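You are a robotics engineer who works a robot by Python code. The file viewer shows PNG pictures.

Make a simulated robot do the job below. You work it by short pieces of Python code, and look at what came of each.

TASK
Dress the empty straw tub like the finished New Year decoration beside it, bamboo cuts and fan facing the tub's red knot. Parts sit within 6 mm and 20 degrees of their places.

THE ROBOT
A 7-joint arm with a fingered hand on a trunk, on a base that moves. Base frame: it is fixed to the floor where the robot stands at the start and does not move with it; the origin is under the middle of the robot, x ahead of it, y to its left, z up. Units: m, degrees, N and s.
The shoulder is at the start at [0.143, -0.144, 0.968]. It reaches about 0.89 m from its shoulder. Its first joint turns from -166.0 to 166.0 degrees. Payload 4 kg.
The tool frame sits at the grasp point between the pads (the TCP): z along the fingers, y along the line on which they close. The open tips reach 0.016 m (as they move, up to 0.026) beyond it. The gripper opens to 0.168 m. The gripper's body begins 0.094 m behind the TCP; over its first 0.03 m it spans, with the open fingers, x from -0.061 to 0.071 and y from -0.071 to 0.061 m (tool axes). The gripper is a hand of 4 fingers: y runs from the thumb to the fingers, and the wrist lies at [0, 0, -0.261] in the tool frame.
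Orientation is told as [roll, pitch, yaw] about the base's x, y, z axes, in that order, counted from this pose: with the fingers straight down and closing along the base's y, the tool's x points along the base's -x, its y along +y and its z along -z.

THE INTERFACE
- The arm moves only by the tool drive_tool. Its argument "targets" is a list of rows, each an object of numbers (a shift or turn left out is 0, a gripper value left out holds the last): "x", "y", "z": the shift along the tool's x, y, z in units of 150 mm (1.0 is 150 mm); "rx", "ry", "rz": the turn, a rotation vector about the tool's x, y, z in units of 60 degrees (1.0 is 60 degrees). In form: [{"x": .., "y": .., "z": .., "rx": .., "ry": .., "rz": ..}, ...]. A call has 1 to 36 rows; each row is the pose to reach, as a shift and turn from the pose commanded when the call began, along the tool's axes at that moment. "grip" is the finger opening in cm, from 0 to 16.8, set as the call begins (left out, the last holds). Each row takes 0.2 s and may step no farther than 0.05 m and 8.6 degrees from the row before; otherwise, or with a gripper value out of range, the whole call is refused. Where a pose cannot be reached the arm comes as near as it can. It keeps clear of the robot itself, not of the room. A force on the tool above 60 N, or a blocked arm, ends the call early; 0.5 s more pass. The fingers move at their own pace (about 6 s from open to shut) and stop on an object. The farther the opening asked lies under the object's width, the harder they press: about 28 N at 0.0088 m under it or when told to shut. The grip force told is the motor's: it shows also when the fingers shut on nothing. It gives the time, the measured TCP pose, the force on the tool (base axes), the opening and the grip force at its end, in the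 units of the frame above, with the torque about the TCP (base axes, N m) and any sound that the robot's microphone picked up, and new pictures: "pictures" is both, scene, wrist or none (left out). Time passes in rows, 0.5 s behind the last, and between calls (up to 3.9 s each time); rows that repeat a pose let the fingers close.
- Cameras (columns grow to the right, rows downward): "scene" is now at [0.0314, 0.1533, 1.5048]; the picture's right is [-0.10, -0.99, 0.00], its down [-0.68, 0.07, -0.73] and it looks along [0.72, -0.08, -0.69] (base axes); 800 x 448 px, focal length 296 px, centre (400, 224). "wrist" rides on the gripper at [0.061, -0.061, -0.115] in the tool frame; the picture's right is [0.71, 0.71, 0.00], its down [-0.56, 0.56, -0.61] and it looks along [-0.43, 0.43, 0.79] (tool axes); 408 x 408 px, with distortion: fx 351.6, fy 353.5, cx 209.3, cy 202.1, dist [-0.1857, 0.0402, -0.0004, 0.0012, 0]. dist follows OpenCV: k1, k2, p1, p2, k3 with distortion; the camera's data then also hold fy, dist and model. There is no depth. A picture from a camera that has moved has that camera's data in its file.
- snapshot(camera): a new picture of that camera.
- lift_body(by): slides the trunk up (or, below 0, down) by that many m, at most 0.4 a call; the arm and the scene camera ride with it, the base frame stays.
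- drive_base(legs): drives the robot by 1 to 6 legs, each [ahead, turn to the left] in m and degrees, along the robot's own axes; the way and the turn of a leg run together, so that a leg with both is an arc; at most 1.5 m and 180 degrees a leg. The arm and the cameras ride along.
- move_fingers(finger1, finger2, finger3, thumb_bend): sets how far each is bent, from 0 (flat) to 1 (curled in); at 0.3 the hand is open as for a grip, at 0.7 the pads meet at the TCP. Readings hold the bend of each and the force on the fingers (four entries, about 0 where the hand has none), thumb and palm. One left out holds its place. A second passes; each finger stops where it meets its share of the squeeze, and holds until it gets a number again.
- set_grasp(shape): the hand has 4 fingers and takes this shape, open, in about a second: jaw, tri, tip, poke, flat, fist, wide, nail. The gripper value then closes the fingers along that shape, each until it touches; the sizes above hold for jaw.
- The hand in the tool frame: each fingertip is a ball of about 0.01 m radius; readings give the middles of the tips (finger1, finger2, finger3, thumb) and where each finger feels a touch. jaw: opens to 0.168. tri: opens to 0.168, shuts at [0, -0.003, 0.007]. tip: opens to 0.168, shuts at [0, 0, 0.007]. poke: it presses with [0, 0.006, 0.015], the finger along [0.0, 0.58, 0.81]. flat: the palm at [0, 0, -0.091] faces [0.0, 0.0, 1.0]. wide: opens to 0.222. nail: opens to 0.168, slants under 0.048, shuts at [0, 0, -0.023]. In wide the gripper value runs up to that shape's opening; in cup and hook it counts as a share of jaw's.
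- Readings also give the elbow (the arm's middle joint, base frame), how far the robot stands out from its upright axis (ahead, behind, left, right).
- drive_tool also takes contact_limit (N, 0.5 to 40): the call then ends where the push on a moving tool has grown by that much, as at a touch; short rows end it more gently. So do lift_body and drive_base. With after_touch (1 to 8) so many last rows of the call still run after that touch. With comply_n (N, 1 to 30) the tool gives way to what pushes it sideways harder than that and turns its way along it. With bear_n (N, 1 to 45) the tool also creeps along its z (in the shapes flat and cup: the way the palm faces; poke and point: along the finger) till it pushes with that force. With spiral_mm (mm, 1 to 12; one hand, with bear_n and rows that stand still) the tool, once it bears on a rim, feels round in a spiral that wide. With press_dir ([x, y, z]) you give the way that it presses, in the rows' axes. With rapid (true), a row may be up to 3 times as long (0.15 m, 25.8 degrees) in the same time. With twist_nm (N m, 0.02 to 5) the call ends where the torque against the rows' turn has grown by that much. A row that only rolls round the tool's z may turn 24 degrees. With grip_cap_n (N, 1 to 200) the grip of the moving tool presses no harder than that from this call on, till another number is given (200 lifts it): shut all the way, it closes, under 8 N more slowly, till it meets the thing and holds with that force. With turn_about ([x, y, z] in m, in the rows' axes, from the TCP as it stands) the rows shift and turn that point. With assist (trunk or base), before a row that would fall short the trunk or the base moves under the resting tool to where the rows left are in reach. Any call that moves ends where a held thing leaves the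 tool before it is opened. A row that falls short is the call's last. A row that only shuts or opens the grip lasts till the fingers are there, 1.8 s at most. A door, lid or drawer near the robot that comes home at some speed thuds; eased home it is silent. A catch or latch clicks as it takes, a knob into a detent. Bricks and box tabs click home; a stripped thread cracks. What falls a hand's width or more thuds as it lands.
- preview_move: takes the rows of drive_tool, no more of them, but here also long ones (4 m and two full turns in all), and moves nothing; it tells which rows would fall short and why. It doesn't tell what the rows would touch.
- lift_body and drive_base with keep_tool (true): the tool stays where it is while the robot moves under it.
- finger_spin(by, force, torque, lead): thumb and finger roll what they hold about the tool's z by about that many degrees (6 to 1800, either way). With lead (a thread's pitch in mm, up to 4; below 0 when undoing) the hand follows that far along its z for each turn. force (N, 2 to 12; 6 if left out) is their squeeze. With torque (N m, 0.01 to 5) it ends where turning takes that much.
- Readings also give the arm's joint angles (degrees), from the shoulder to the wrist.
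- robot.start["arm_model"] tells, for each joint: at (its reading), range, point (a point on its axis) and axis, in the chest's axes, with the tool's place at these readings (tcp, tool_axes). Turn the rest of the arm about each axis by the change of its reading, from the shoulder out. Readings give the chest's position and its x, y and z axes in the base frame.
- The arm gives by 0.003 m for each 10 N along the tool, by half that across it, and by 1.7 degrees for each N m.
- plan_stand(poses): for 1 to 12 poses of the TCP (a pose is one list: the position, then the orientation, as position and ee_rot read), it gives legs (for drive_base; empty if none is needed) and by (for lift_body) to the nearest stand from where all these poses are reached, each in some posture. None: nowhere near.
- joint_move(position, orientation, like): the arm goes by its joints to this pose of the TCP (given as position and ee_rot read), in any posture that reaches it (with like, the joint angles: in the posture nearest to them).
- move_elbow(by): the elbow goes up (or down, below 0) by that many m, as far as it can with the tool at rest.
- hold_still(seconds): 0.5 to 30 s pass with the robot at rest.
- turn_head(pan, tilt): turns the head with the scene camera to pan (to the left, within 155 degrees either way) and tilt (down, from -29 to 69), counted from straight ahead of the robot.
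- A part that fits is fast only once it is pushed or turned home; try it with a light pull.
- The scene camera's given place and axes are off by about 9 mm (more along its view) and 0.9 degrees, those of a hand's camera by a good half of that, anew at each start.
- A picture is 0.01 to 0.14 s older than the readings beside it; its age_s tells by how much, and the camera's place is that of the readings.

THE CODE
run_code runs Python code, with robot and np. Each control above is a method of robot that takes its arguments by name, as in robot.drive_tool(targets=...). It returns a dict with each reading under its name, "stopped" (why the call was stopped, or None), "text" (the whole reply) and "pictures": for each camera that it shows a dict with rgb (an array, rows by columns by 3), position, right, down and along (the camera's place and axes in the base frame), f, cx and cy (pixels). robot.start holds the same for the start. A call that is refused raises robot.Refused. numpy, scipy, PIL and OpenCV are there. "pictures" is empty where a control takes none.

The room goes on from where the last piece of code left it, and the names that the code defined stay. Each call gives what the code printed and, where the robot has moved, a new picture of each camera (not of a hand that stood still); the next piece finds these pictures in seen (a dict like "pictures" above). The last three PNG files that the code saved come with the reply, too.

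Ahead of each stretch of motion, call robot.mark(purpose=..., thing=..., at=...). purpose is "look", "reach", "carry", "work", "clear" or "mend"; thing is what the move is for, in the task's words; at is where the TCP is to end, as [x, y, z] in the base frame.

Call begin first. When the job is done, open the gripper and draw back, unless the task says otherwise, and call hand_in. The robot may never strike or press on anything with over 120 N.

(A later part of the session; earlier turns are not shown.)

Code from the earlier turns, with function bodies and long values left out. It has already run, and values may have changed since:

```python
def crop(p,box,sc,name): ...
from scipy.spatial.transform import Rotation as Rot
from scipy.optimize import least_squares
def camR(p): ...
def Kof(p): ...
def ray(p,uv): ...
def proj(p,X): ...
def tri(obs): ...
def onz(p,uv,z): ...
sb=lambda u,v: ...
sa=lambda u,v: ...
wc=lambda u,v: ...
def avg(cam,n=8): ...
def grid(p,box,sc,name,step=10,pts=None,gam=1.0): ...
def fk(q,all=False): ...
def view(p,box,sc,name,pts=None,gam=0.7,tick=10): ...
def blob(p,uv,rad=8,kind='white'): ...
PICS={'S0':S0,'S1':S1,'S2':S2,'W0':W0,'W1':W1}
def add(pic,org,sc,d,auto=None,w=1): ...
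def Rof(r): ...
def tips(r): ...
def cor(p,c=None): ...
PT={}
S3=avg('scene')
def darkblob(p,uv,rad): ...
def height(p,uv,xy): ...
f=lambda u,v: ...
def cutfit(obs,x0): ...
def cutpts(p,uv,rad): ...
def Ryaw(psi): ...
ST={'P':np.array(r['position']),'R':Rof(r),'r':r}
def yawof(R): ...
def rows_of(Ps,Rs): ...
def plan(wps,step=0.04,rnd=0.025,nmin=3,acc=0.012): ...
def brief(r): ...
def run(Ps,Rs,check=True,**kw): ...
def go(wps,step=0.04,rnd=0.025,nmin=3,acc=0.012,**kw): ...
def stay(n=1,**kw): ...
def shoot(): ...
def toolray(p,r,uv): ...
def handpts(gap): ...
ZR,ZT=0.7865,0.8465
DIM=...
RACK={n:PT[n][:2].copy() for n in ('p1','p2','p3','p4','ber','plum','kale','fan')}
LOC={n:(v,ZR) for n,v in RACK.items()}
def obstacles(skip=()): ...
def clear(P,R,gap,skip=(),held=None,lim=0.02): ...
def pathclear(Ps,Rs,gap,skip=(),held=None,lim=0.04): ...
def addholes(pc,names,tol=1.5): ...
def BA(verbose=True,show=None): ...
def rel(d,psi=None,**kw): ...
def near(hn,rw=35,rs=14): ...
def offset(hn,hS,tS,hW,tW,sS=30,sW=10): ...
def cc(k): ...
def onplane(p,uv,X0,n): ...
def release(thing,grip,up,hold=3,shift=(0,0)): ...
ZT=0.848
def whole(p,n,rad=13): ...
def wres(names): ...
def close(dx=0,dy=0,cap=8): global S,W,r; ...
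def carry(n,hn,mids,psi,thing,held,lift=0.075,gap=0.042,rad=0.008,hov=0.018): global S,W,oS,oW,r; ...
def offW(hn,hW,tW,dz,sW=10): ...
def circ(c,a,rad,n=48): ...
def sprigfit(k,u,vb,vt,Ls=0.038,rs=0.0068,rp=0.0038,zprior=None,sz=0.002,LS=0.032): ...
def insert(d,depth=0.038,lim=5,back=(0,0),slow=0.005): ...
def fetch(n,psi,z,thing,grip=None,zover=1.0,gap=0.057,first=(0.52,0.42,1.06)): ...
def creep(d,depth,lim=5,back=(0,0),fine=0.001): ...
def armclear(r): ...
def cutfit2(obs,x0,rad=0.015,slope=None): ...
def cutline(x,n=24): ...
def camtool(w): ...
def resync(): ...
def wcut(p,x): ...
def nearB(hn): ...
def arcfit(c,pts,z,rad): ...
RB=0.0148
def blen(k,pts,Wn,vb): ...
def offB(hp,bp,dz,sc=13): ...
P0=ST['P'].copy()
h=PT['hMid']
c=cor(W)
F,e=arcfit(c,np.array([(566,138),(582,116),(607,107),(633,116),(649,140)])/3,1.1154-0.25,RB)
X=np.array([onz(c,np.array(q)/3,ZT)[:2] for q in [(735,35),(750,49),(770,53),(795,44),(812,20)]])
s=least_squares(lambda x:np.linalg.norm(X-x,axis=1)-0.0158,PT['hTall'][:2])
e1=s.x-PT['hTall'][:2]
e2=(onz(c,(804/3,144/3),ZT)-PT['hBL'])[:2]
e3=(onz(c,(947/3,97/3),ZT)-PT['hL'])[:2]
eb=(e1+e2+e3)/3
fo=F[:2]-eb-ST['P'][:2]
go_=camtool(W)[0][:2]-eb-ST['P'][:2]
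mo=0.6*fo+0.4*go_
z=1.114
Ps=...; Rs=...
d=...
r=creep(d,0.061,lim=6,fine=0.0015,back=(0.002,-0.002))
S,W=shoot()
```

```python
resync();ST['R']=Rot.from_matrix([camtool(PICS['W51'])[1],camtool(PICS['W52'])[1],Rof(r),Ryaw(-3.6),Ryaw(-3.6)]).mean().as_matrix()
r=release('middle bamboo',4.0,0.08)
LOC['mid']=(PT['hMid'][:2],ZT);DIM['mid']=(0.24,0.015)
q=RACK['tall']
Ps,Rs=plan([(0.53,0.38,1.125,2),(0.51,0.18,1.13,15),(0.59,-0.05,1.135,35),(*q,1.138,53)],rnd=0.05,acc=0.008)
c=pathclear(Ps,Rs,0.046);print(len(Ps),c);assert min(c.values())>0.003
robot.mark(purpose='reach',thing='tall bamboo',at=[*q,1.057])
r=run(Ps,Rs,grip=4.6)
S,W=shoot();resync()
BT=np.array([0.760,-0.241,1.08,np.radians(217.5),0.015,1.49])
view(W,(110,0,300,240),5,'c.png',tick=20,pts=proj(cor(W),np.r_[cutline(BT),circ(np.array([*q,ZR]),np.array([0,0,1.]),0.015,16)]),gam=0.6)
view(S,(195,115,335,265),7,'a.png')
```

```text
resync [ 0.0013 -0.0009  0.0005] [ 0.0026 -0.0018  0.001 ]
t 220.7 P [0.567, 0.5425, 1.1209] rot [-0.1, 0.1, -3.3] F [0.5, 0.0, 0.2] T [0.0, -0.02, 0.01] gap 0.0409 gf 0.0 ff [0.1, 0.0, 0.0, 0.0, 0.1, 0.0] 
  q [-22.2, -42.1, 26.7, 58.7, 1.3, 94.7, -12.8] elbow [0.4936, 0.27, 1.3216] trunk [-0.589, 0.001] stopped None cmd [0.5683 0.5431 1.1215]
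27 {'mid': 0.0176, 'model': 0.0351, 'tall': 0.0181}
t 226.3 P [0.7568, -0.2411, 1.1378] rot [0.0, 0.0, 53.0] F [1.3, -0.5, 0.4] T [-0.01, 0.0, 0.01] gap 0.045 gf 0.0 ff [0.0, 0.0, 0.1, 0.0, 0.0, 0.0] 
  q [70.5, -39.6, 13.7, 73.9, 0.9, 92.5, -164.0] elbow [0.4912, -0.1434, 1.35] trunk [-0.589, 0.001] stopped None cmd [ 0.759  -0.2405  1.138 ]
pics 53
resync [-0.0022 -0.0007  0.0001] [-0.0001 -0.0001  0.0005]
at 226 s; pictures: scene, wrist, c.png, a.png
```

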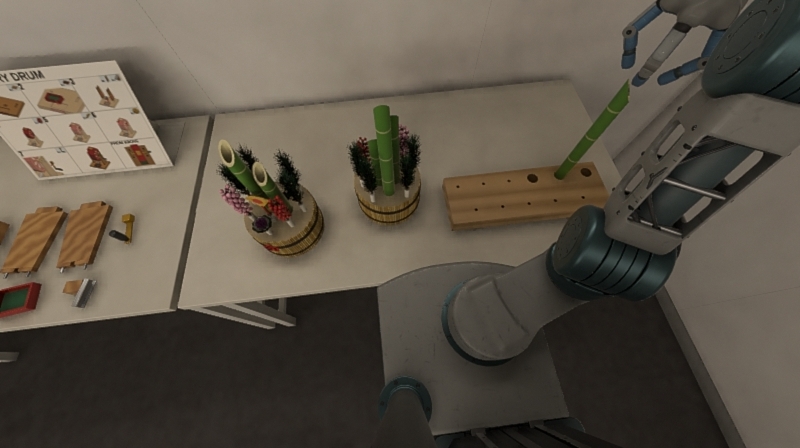

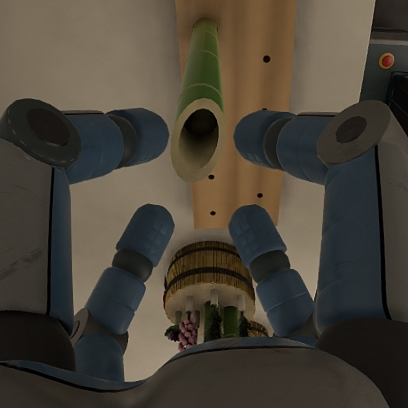

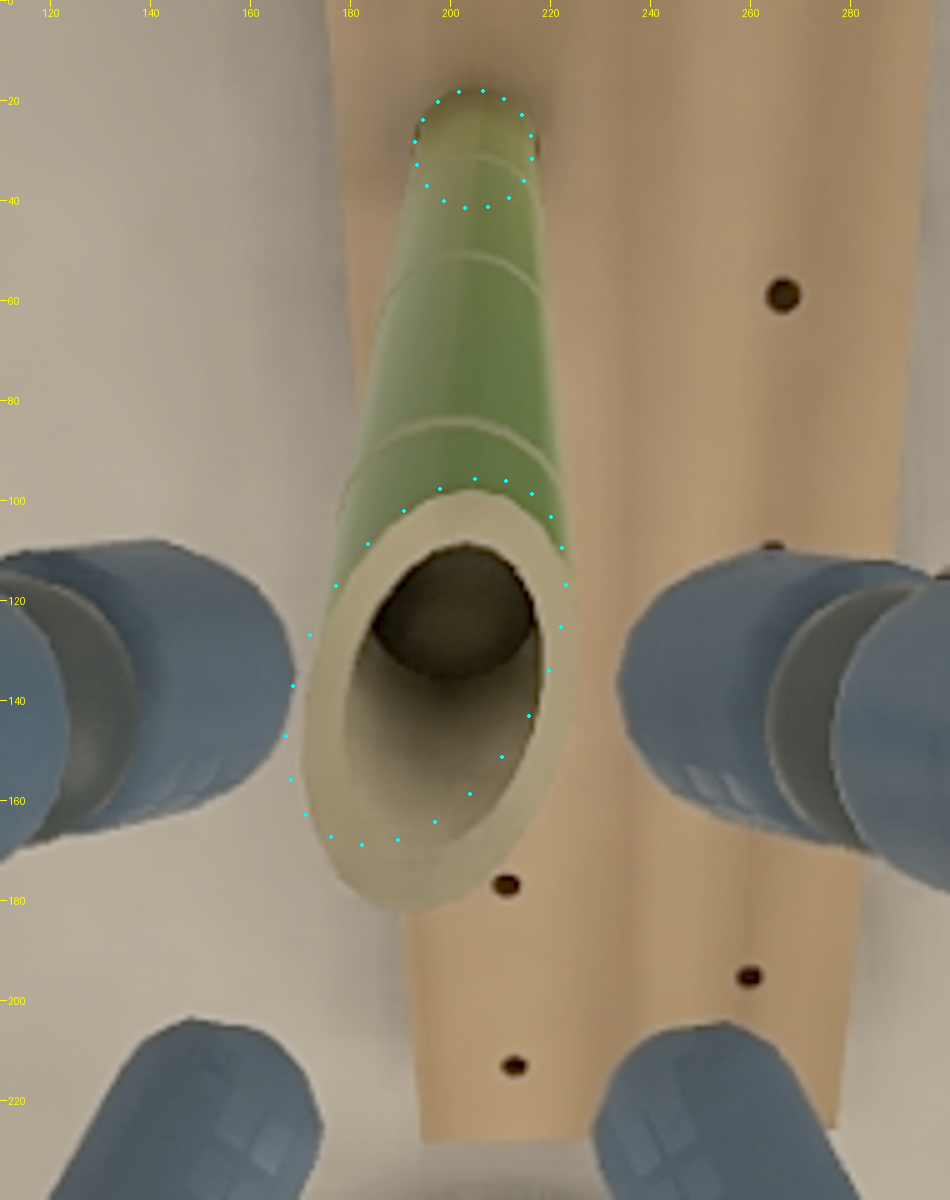

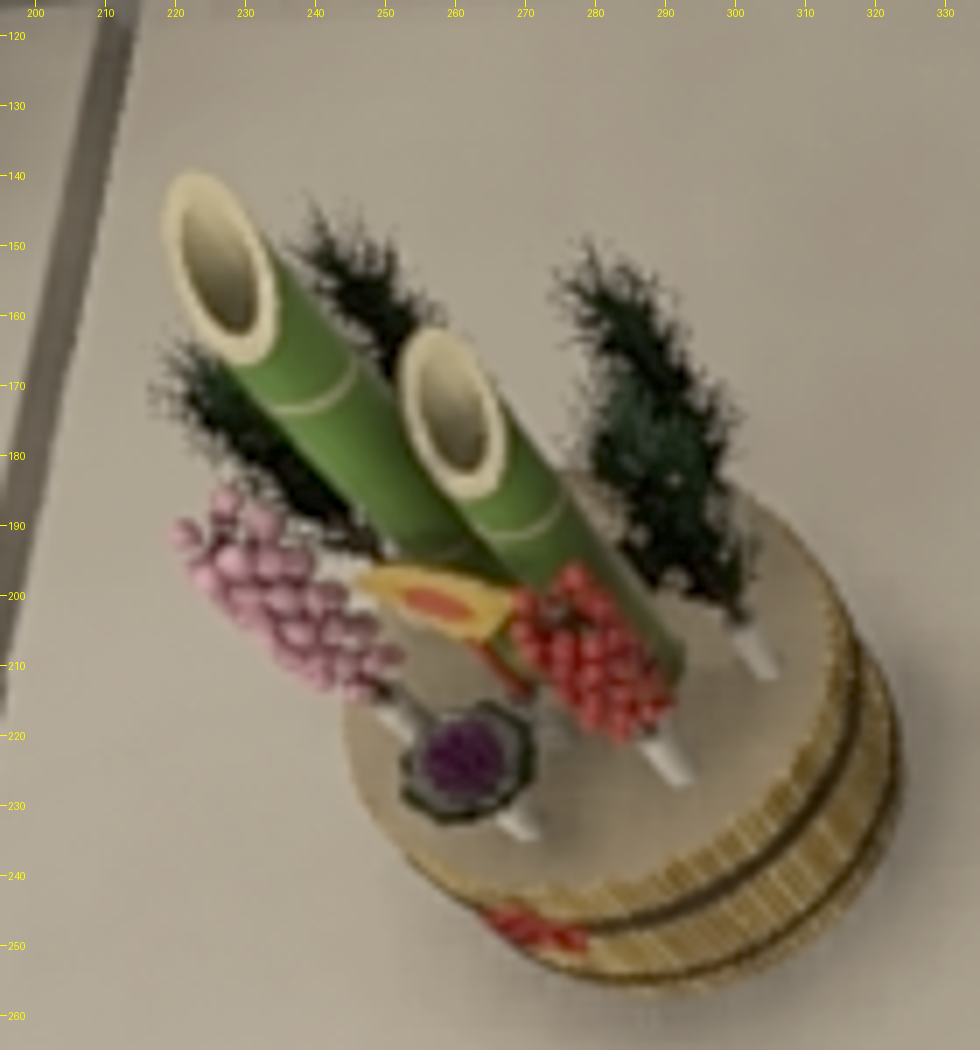

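```python
pts=np.array([(478,490),(525,503),(562,545),(578,620),(572,710),(542,808),(490,883),(440,908),(400,911),(350,890),(315,830),(302,750),(312,660),(345,580),(410,515)])/5+[110,0]
BT2=cutfit2([(W,pts,1),(S3,np.array([(1167,42),(1166,190),(1172,150),(1170,90)])/6+[435,70],1)],[0.759,-0.24,1.082,np.radians(235),0.015,1.49])
view(W,(150,230,290,360),8,'c.png',tick=20,gam=0.55)
view(W,(150,80,250,200),7,'b.png',tick=20,pts=proj(cor(W),cutline(BT2)),gam=0.6)
view(S3,(605,65,645,115),16,'a.png',pts=proj(cor(S3),cutline(BT2)))
```

```text
[ 0.7584 -0.2391  1.0844  4.3646  0.0151  1.4923] 250.1 0.45
at 226 s; pictures: c.png, b.png, a.png
```

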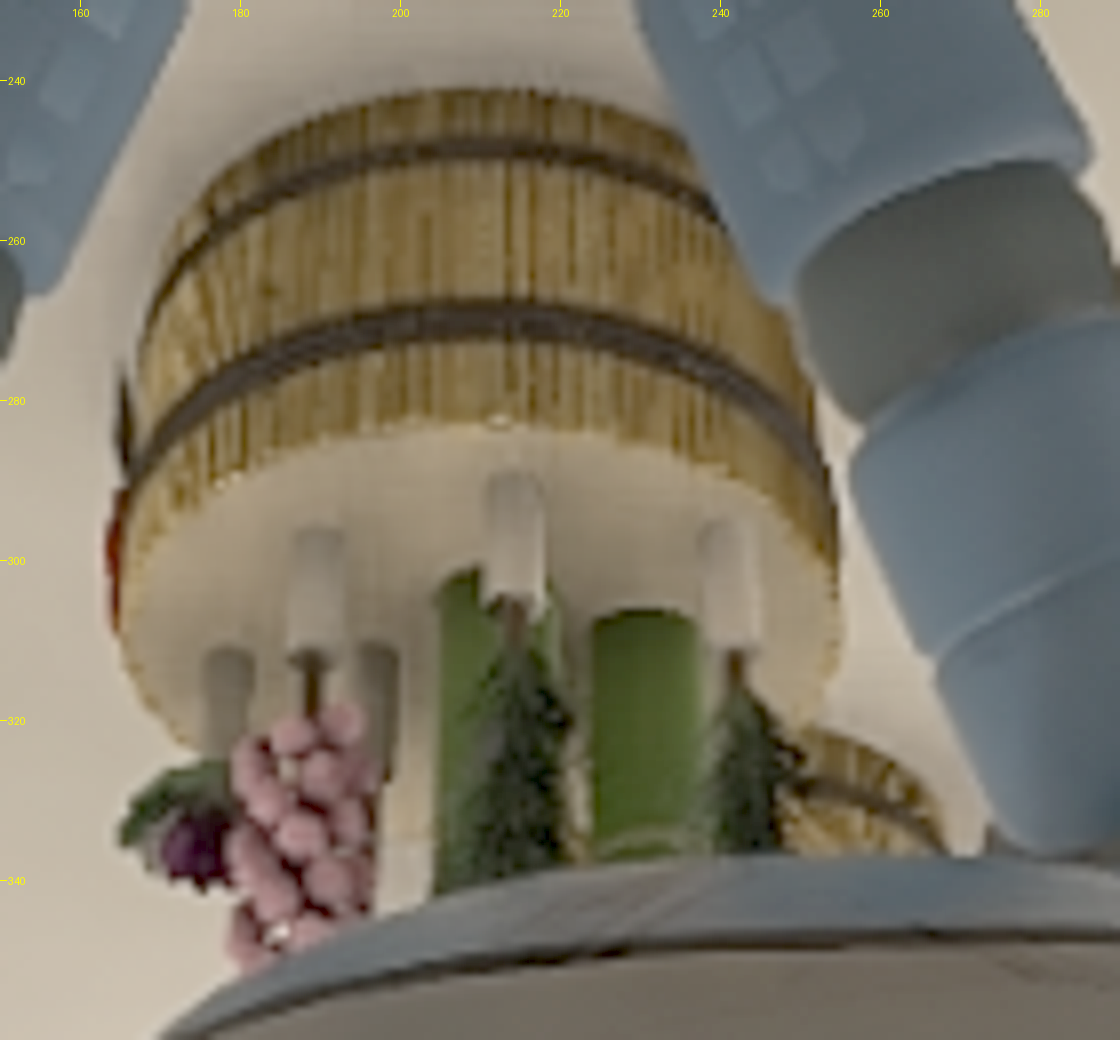

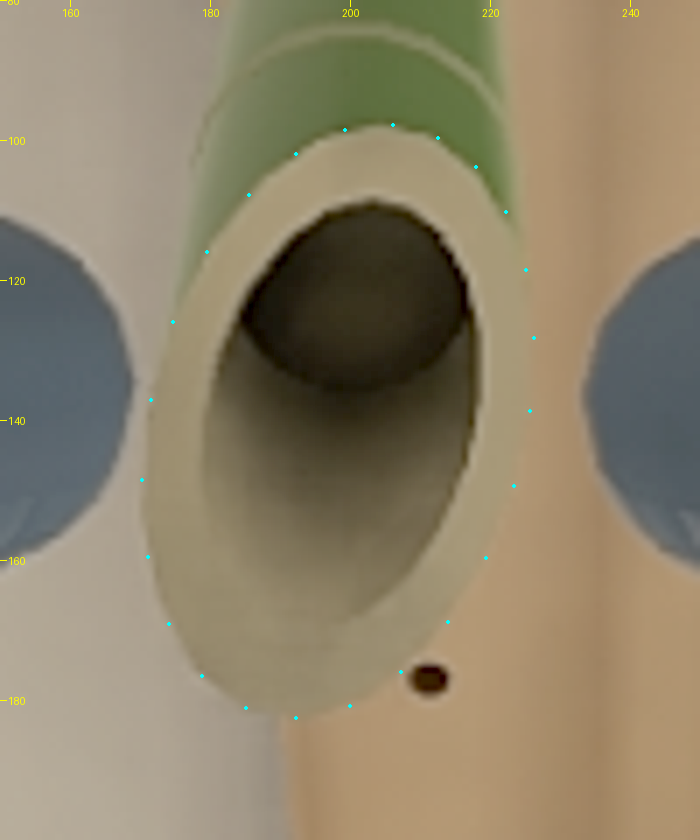

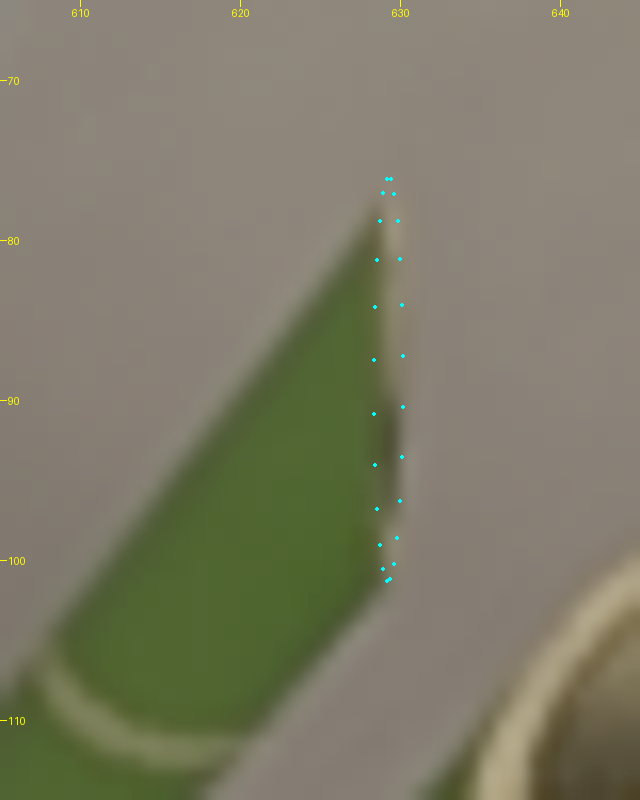

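```python
q=(BT2[:2]+RACK['tall'])/2;print(q)
r=go([(*q,1.125,15),(*q,1.075,-37.3),(*q,1.061,-37.3)],step=0.012,acc=0.006,rnd=0.01)
S,W=shoot();resync()
view(W,(110,0,300,330),3,'b.png',tick=20,pts=proj(cor(W),np.r_[cutline(BT2),[tips(r).mean(0)]]),gam=0.6)
```

```text
[ 0.7587 -0.2398]
t 229.8 P [0.7599, -0.2395, 1.0587] rot [0.0, -0.1, -37.3] F [1.1, -0.7, 0.1] T [0.01, -0.03, 0.0] gap 0.045 gf 0.1 ff [0.0, 0.1, 0.0, 0.0, 0.0, 0.1] 
  q [57.3, -21.4, 9.4, 95.3, 0.0, 75.2, -77.7] elbow [0.5018, -0.1201, 1.3576] trunk [-0.589, 0.001] stopped None cmd [ 0.7587 -0.2398  1.061 ]
pics 54
resync [ 0.0014 -0.0003 -0.0019] [ 0.0004 -0.0012  0.0007]
at 230 s; pictures: scene, wrist, b.png
```

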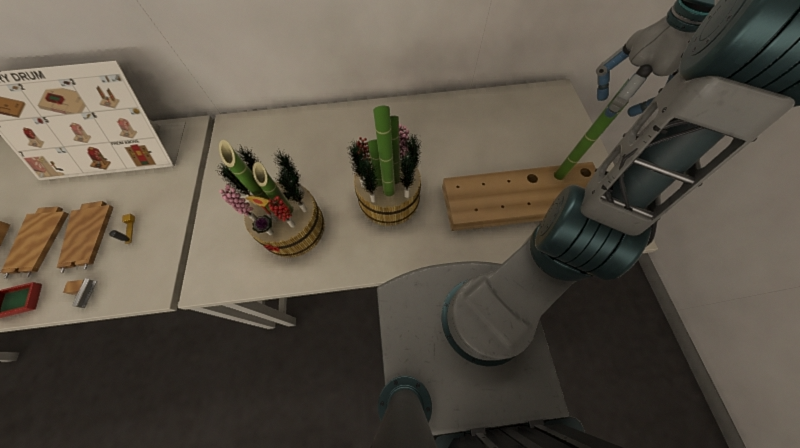

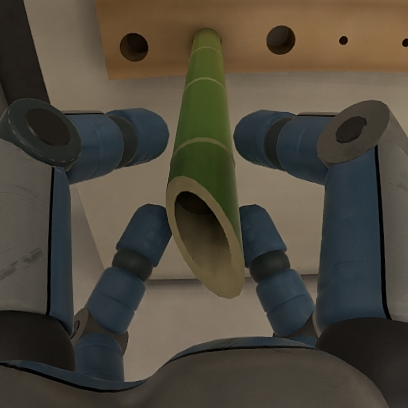

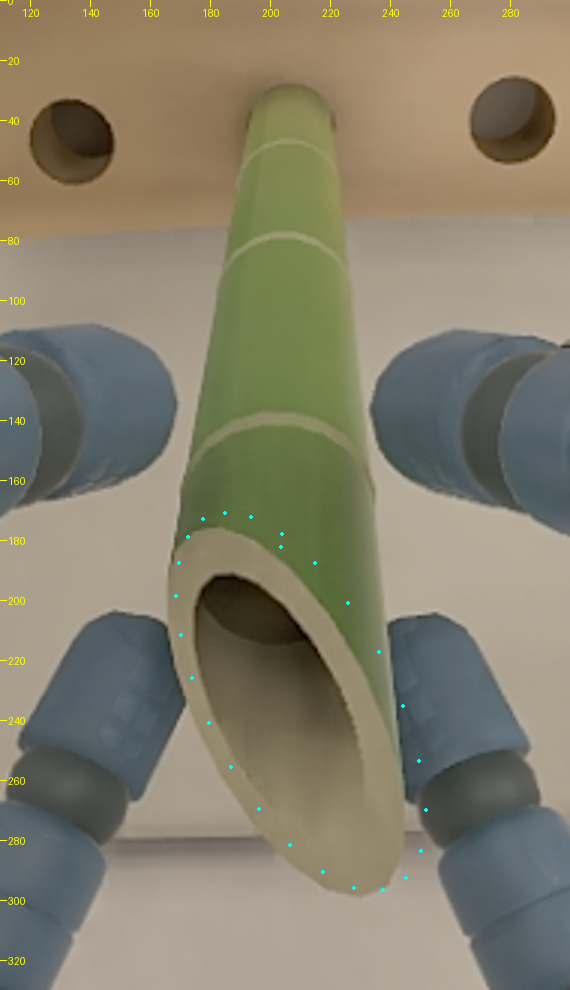

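```python
close(0,0,cap=16)
assert 0.025<r['finger_gap']<0.031 and min(np.array(r['finger forces'])[[0,1,2,4]])>5
P0=ST['P'].copy();h=PT['hTall'];z=1.173
Ps,Rs=plan([(P0[0],P0[1],1.135,-37.3),(0.58,-0.03,z,-55),(0.51,0.2,z,-78),(0.55,0.37,z,-98),(0.655,0.405,z,-112),(0.68,0.47,z,-112),(0.668,0.5128,z,-112)],rnd=0.03,acc=0.008)
c=pathclear(Ps,Rs,0.028,['tall'],held=(0.31,0.015));print(len(Ps),c);assert min(c.values())>0.003
robot.mark(purpose='carry',thing='tall bamboo',at=[h[0],h[1],1.099])
r=run(Ps,Rs);print(armclear(r))
S,W=shoot();print(camtool(W)[0])
view(W,(0,0,408,408),3,'c.png',tick=20,gam=0.55);view(S,(195,25,345,265),4,'a.png')
```

```text
t 231.4 P [0.7601, -0.2394, 1.0585] rot [0.1, 0.0, -37.4] F [-0.7, 1.4, -0.1] T [0.01, -0.02, 0.01] gap 0.0249 gf 15.4 ff [14.4, 15.7, 13.8, 0.1, 14.9, 0.1] 
  q [57.3, -21.4, 9.4, 95.3, -0.1, 75.2, -77.7] elbow [0.4995, -0.1188, 1.3573] trunk [-0.589, 0.001] stopped None cmd [ 0.7601 -0.2401  1.0591]
  > mean force: [0.11, -0.14, 0.08]
  > touch: [[0.0161, 0.0009, 0.0055], [0.0015, 0.0162, 0.0064], [-0.0145, 0.0009, 0.0058], [0.0015, -0.0126, 0.0054]]
pics 55
[[0.0231, 0.0, 0.0056], [-0.0006, 0.0227, 0.0061], [-0.02, 0.0005, 0.0058], [0.0, -0.02, 0.0058]]
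Traceback (most recent call last):
  File "code73", line 2, in <module>
    assert 0.025<r['finger_gap']<0.031 and min(np.array(r['finger forces'])[[0,1,2,4]])>5
           ^^^^^^^^^^^^^^^^^^^^^^^^^^^^^^^^^^^^^^^^^^^^^^^^^^^^^^^^^^^^^^^^^^^^^^^^^^^^^^
AssertionError
at 231 s; pictures: scene, wrist, c.png
```

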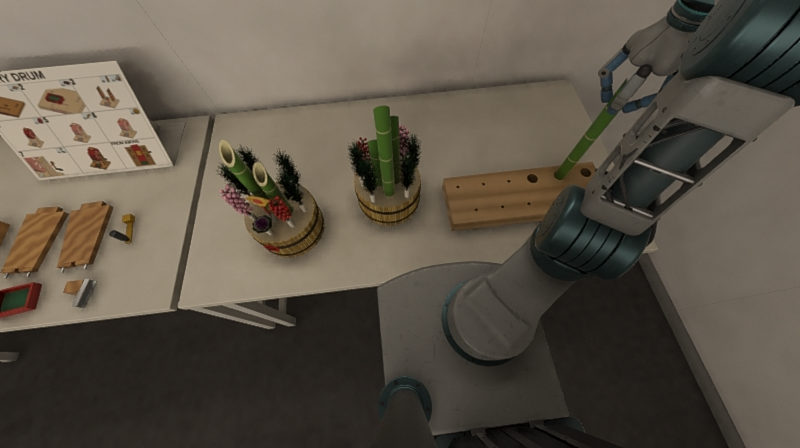

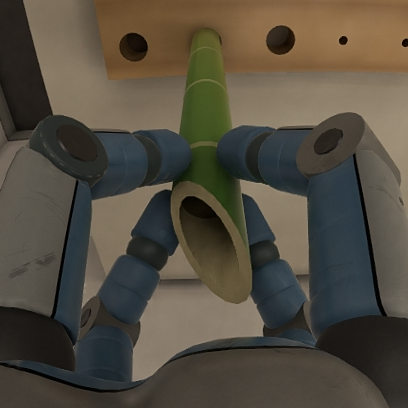

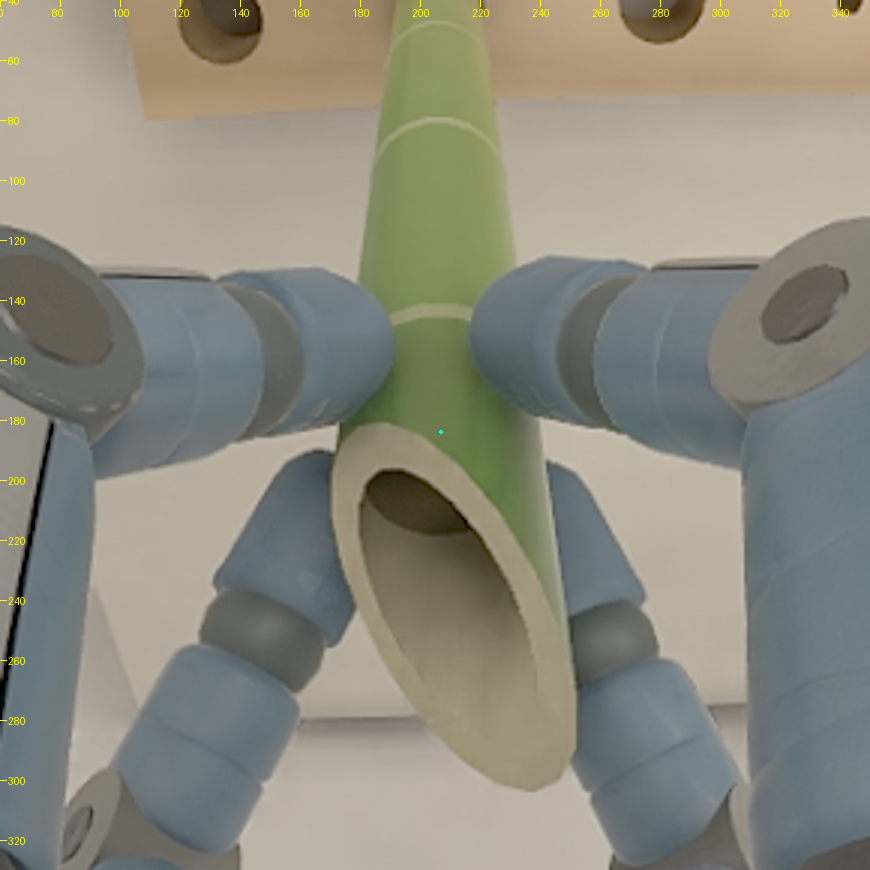

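```python
P0=ST['P'].copy();h=PT['hTall'];z=1.173
Ps,Rs=plan([(P0[0],P0[1],1.135,-37.3),(0.58,-0.03,z,-55),(0.51,0.2,z,-78),(0.55,0.37,z,-98),(0.655,0.405,z,-112),(0.68,0.47,z,-112),(0.668,0.5128,z,-112)],rnd=0.03,acc=0.008)
c=pathclear(Ps,Rs,0.028,['tall'],held=(0.31,0.015));print(len(Ps),c);assert min(c.values())>0.003
robot.mark(purpose='carry',thing='tall bamboo',at=[h[0],h[1],1.099])
r=run(Ps,Rs);print(armclear(r))
S,W=shoot();print(camtool(W)[0])
view(W,(0,0,408,408),3,'c.png',tick=20,gam=0.55);view(S,(195,25,345,265),4,'a.png')
```

```text
30 {'p2': 0.0363, 'p3': 0.0157, 'p4': 0.0229}
t 238.0 P [0.6689, 0.5132, 1.1757] rot [0.3, 0.2, -112.1] F [0.2, 0.0, -0.1] T [0.0, -0.01, 0.0] gap 0.0249 gf 15.9 ff [15.5, 16.2, 13.8, 0.0, 14.1, 0.1] 
  q [-35.6, -10.0, 32.2, 38.6, -0.4, 108.9, 79.0] elbow [0.5245, 0.2967, 1.3049] trunk [-0.589, 0.001] stopped None cmd [0.668  0.5128 1.173 ]
  > touch: [[0.0164, 0.0015, 0.0059], [0.0006, 0.0165, 0.006], [-0.0142, 0.0016, 0.0059], [0.0015, -0.0127, 0.0062]]
{'tall': 0.5, 'model': 0.155}
pics 56
[0.6686 0.5128 1.1742]
at 238 s; pictures: scene, wrist, c.png, a.png
```

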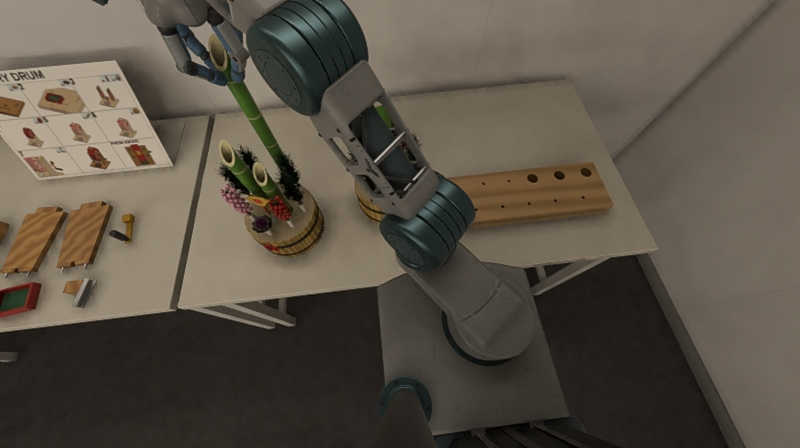

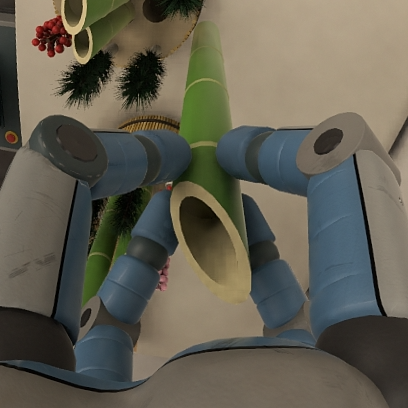

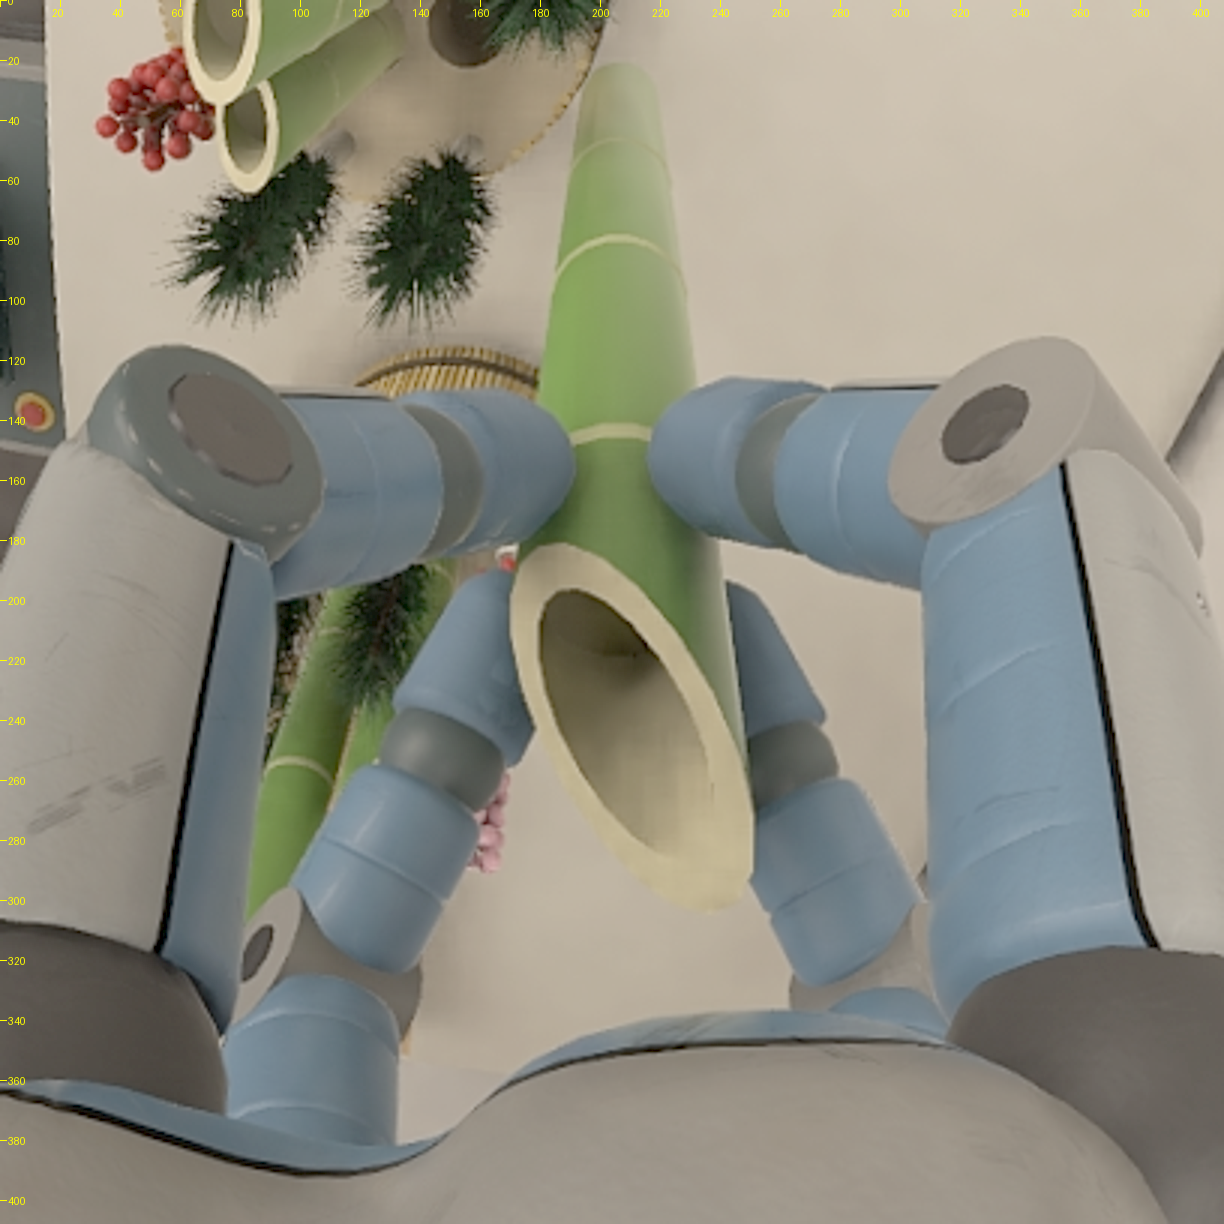

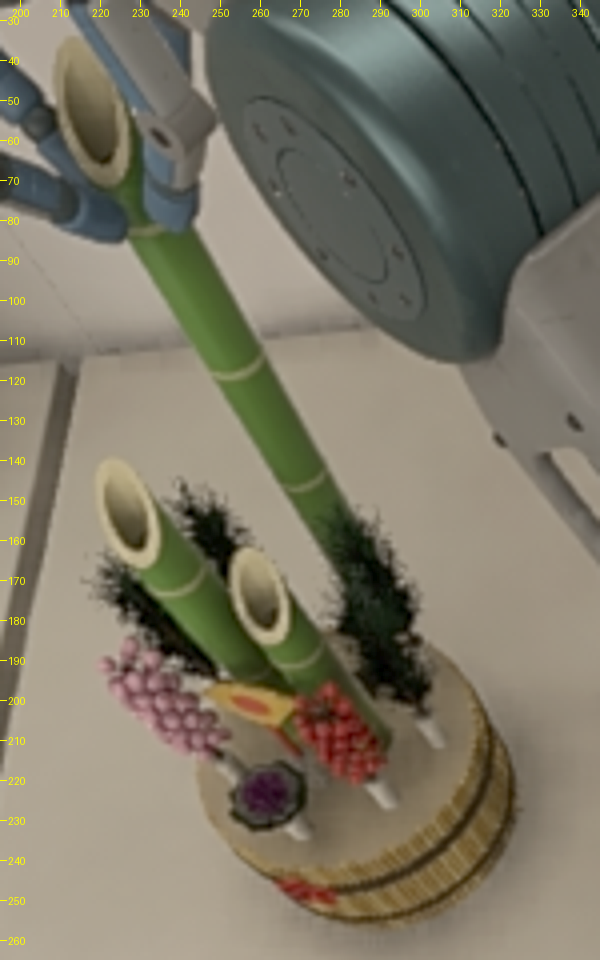

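```python
c=cor(W)
F,e=arcfit(c,np.array([(582,92),(596,70),(618,62),(641,69),(656,92)])/3,1.1745-0.309,RB);print('foot',F,e)
X=np.array([onz(c,np.array(q)/3,ZT)[:2] for q in [(429,30),(437,53),(462,67),(490,58)]]);s=least_squares(lambda x:np.linalg.norm(X-x,axis=1)-0.0158,PT['hTall'][:2]);e1=s.x-PT['hTall'][:2]
e2=(onz(c,(468/3,150/3),ZT)-PT['hBR'])[:2];e3=(onz(c,(339/3,146/3),ZT)-PT['hR'])[:2];print(e1,e2,e3)
eb=(e1+e2+e3)/3;fo=F[:2]-eb-ST['P'][:2];go_=camtool(W)[0][:2]-eb-ST['P'][:2];print('foot-cmd',fo,'grip-cmd',go_)
mo=0.7*fo+0.3*go_;assert np.linalg.norm(mo)<0.007
Ps,Rs=plan([(*(np.array([0.6244,0.5164])-mo),1.171,-112),(*(h[:2]-fo),1.167,-112)],step=0.012,acc=0.005,rnd=0.008)
print(len(Ps),pathclear(Ps,Rs,0.028,['tall'],held=(0.31,0.015)))
r=run(Ps,Rs);print(armclear(r))
S,W=shoot();oW=nearB('hTall');print(camtool(W)[0])
```

```text
foot [0.6683 0.5168 0.8655] [-0.1 -0.   0.   0.  -0.1]
[-0.0005 -0.0003] [-0.0009 -0.0011] [-0.0014 -0.0022]
foot-cmd [0.0013 0.0052] grip-cmd [0.0015 0.0012]
8 {'p3': 0.0015, 'p4': 0.0089, 'short': 0.007, 'mid': 0.0124, 'p2': 0.0271, 'p1': 0.0368}
t 240.1 P [0.602, 0.5141, 1.1681] rot [0.3, 0.3, -112.1] F [-0.2, 0.0, -1.7] T [-0.03, 0.04, 0.02] gap 0.0249 gf 16.2 ff [16.3, 17.0, 13.9, 0.1, 13.7, 0.1] 
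  q [-36.5, -16.7, 19.4, 59.9, -0.9, 100.4, 87.0] elbow [0.4788, 0.2646, 1.3401] trunk [-0.589, 0.001] stopped None cmd [0.602  0.5129 1.167 ]
  > touch: [[0.0159, 0.0018, 0.0058], [0.002, 0.0173, 0.0056], [-0.0149, 0.0008, 0.006], [0.0012, -0.0126, 0.0059]]
{'tall': 0.502, 'model': 0.184}
pics 57
origin [168   0] x13
[0.6014 0.5134 1.169 ]
at 240 s; pictures: scene, wrist, b.png, a.png
```

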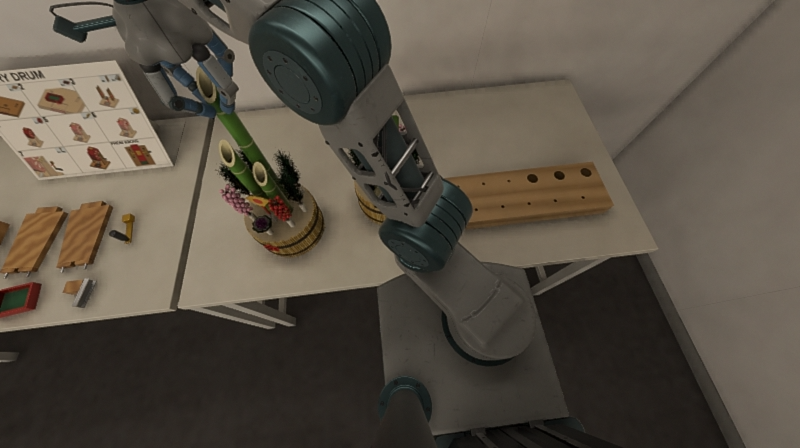

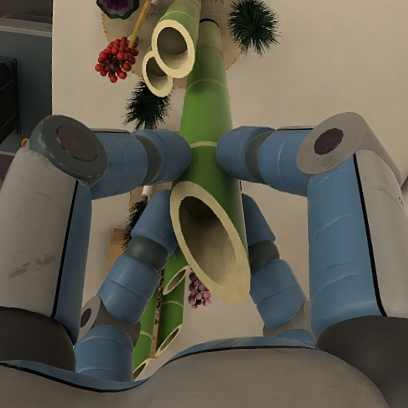

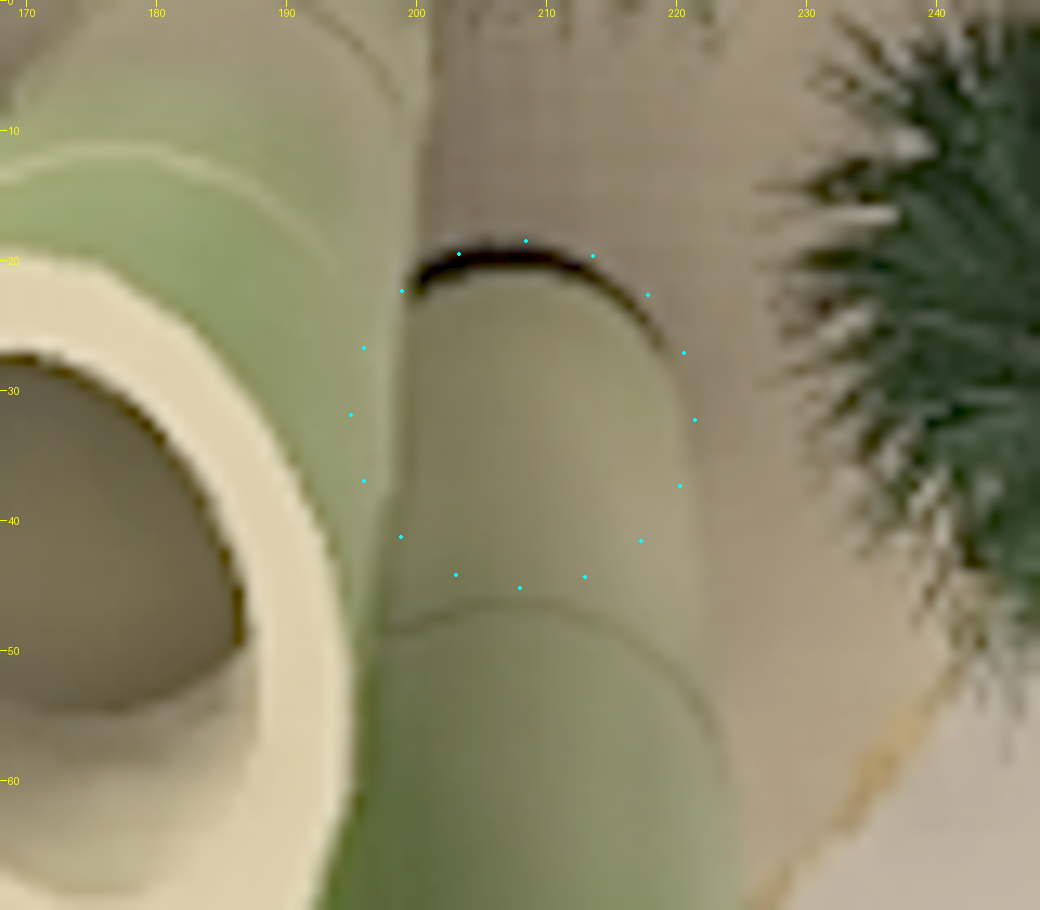

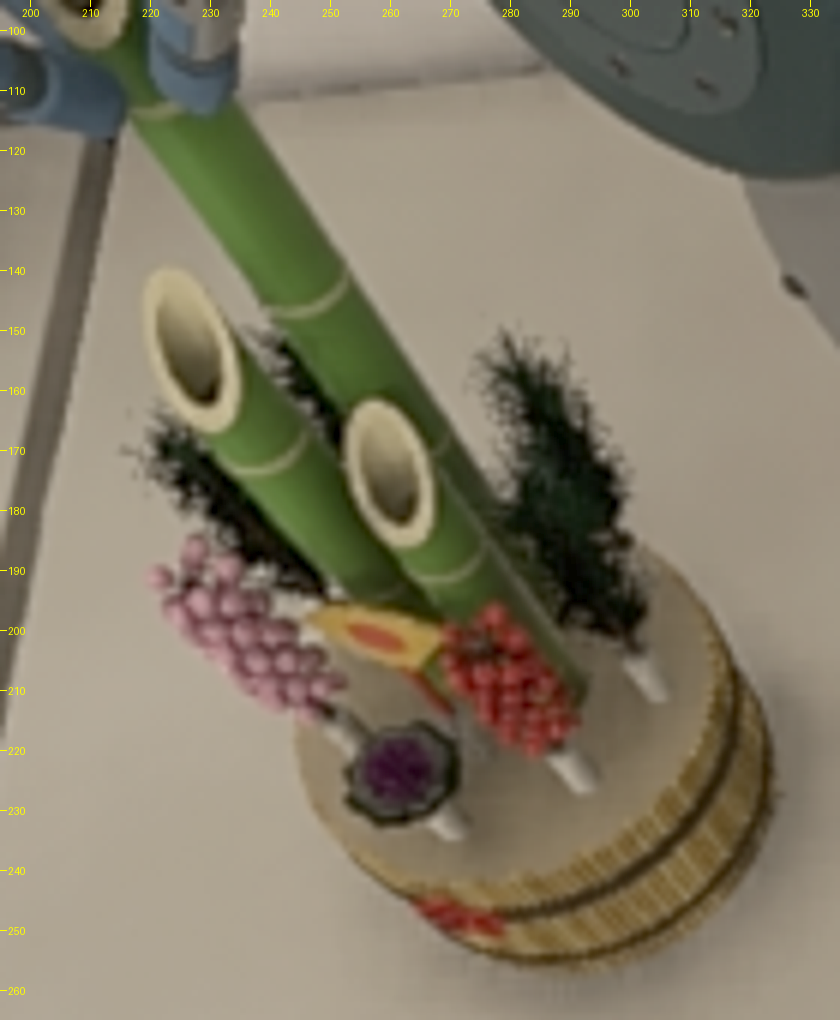

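```python
d=offB([(418,266),(455,248),(505,241),(555,249),(600,267),(640,302),(667,345)],[(422,296),(460,279),(510,272),(560,277),(600,294),(635,325),(660,358),(680,415)],0.011)
assert np.linalg.norm(d[:2])<0.0025
r=creep(d,0.061,lim=6,fine=0.0015,back=(0,0.003))
S,W=shoot();view(W,(0,0,408,408),3,'c.png',tick=20,gam=0.55);view(S,(185,75,335,265),5,'a.png')
```

```text
[0.602  0.5176 0.848 ] [ 0.   0.1 -0.  -0.2  0.   0.   0.1] [ 0.2  0.  -0.2 -0.   0.  -0.1  0.   0.2] foot-hole [0.0005 0.0003 0.011 ]
t 244.6 P [0.5998, 0.5172, 1.1013] rot [0.3, 0.3, -112.1] F [0.0, -0.3, 2.6] T [-0.02, 0.03, 0.02] gap 0.025 gf 16.3 ff [16.5, 17.9, 14.2, 0.0, 13.5, 0.1] 
  q [-16.6, -39.1, 26.4, 63.0, -28.1, 90.3, 116.8] elbow [0.5239, 0.249, 1.3223] trunk [-0.588, 0.002] stopped stopped in row 19: the force on the tool changed by as much as was asked; the commanded pose now lies on the row's line, as far along as the tool got cmd [0.5998 0.5172 1.1013]
  > touch: [[0.0161, 0.001, 0.006], [0.0016, 0.0166, 0.006], [-0.0136, 0.0004, 0.0063], [0.0013, -0.0133, 0.0051]]
  > stopped in row 19: the force on the tool changed by as much as was asked; the commanded pose now lies on the row's line, as far along as the tool got
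pics 58
at 245 s; pictures: scene, wrist, c.png, a.png
```

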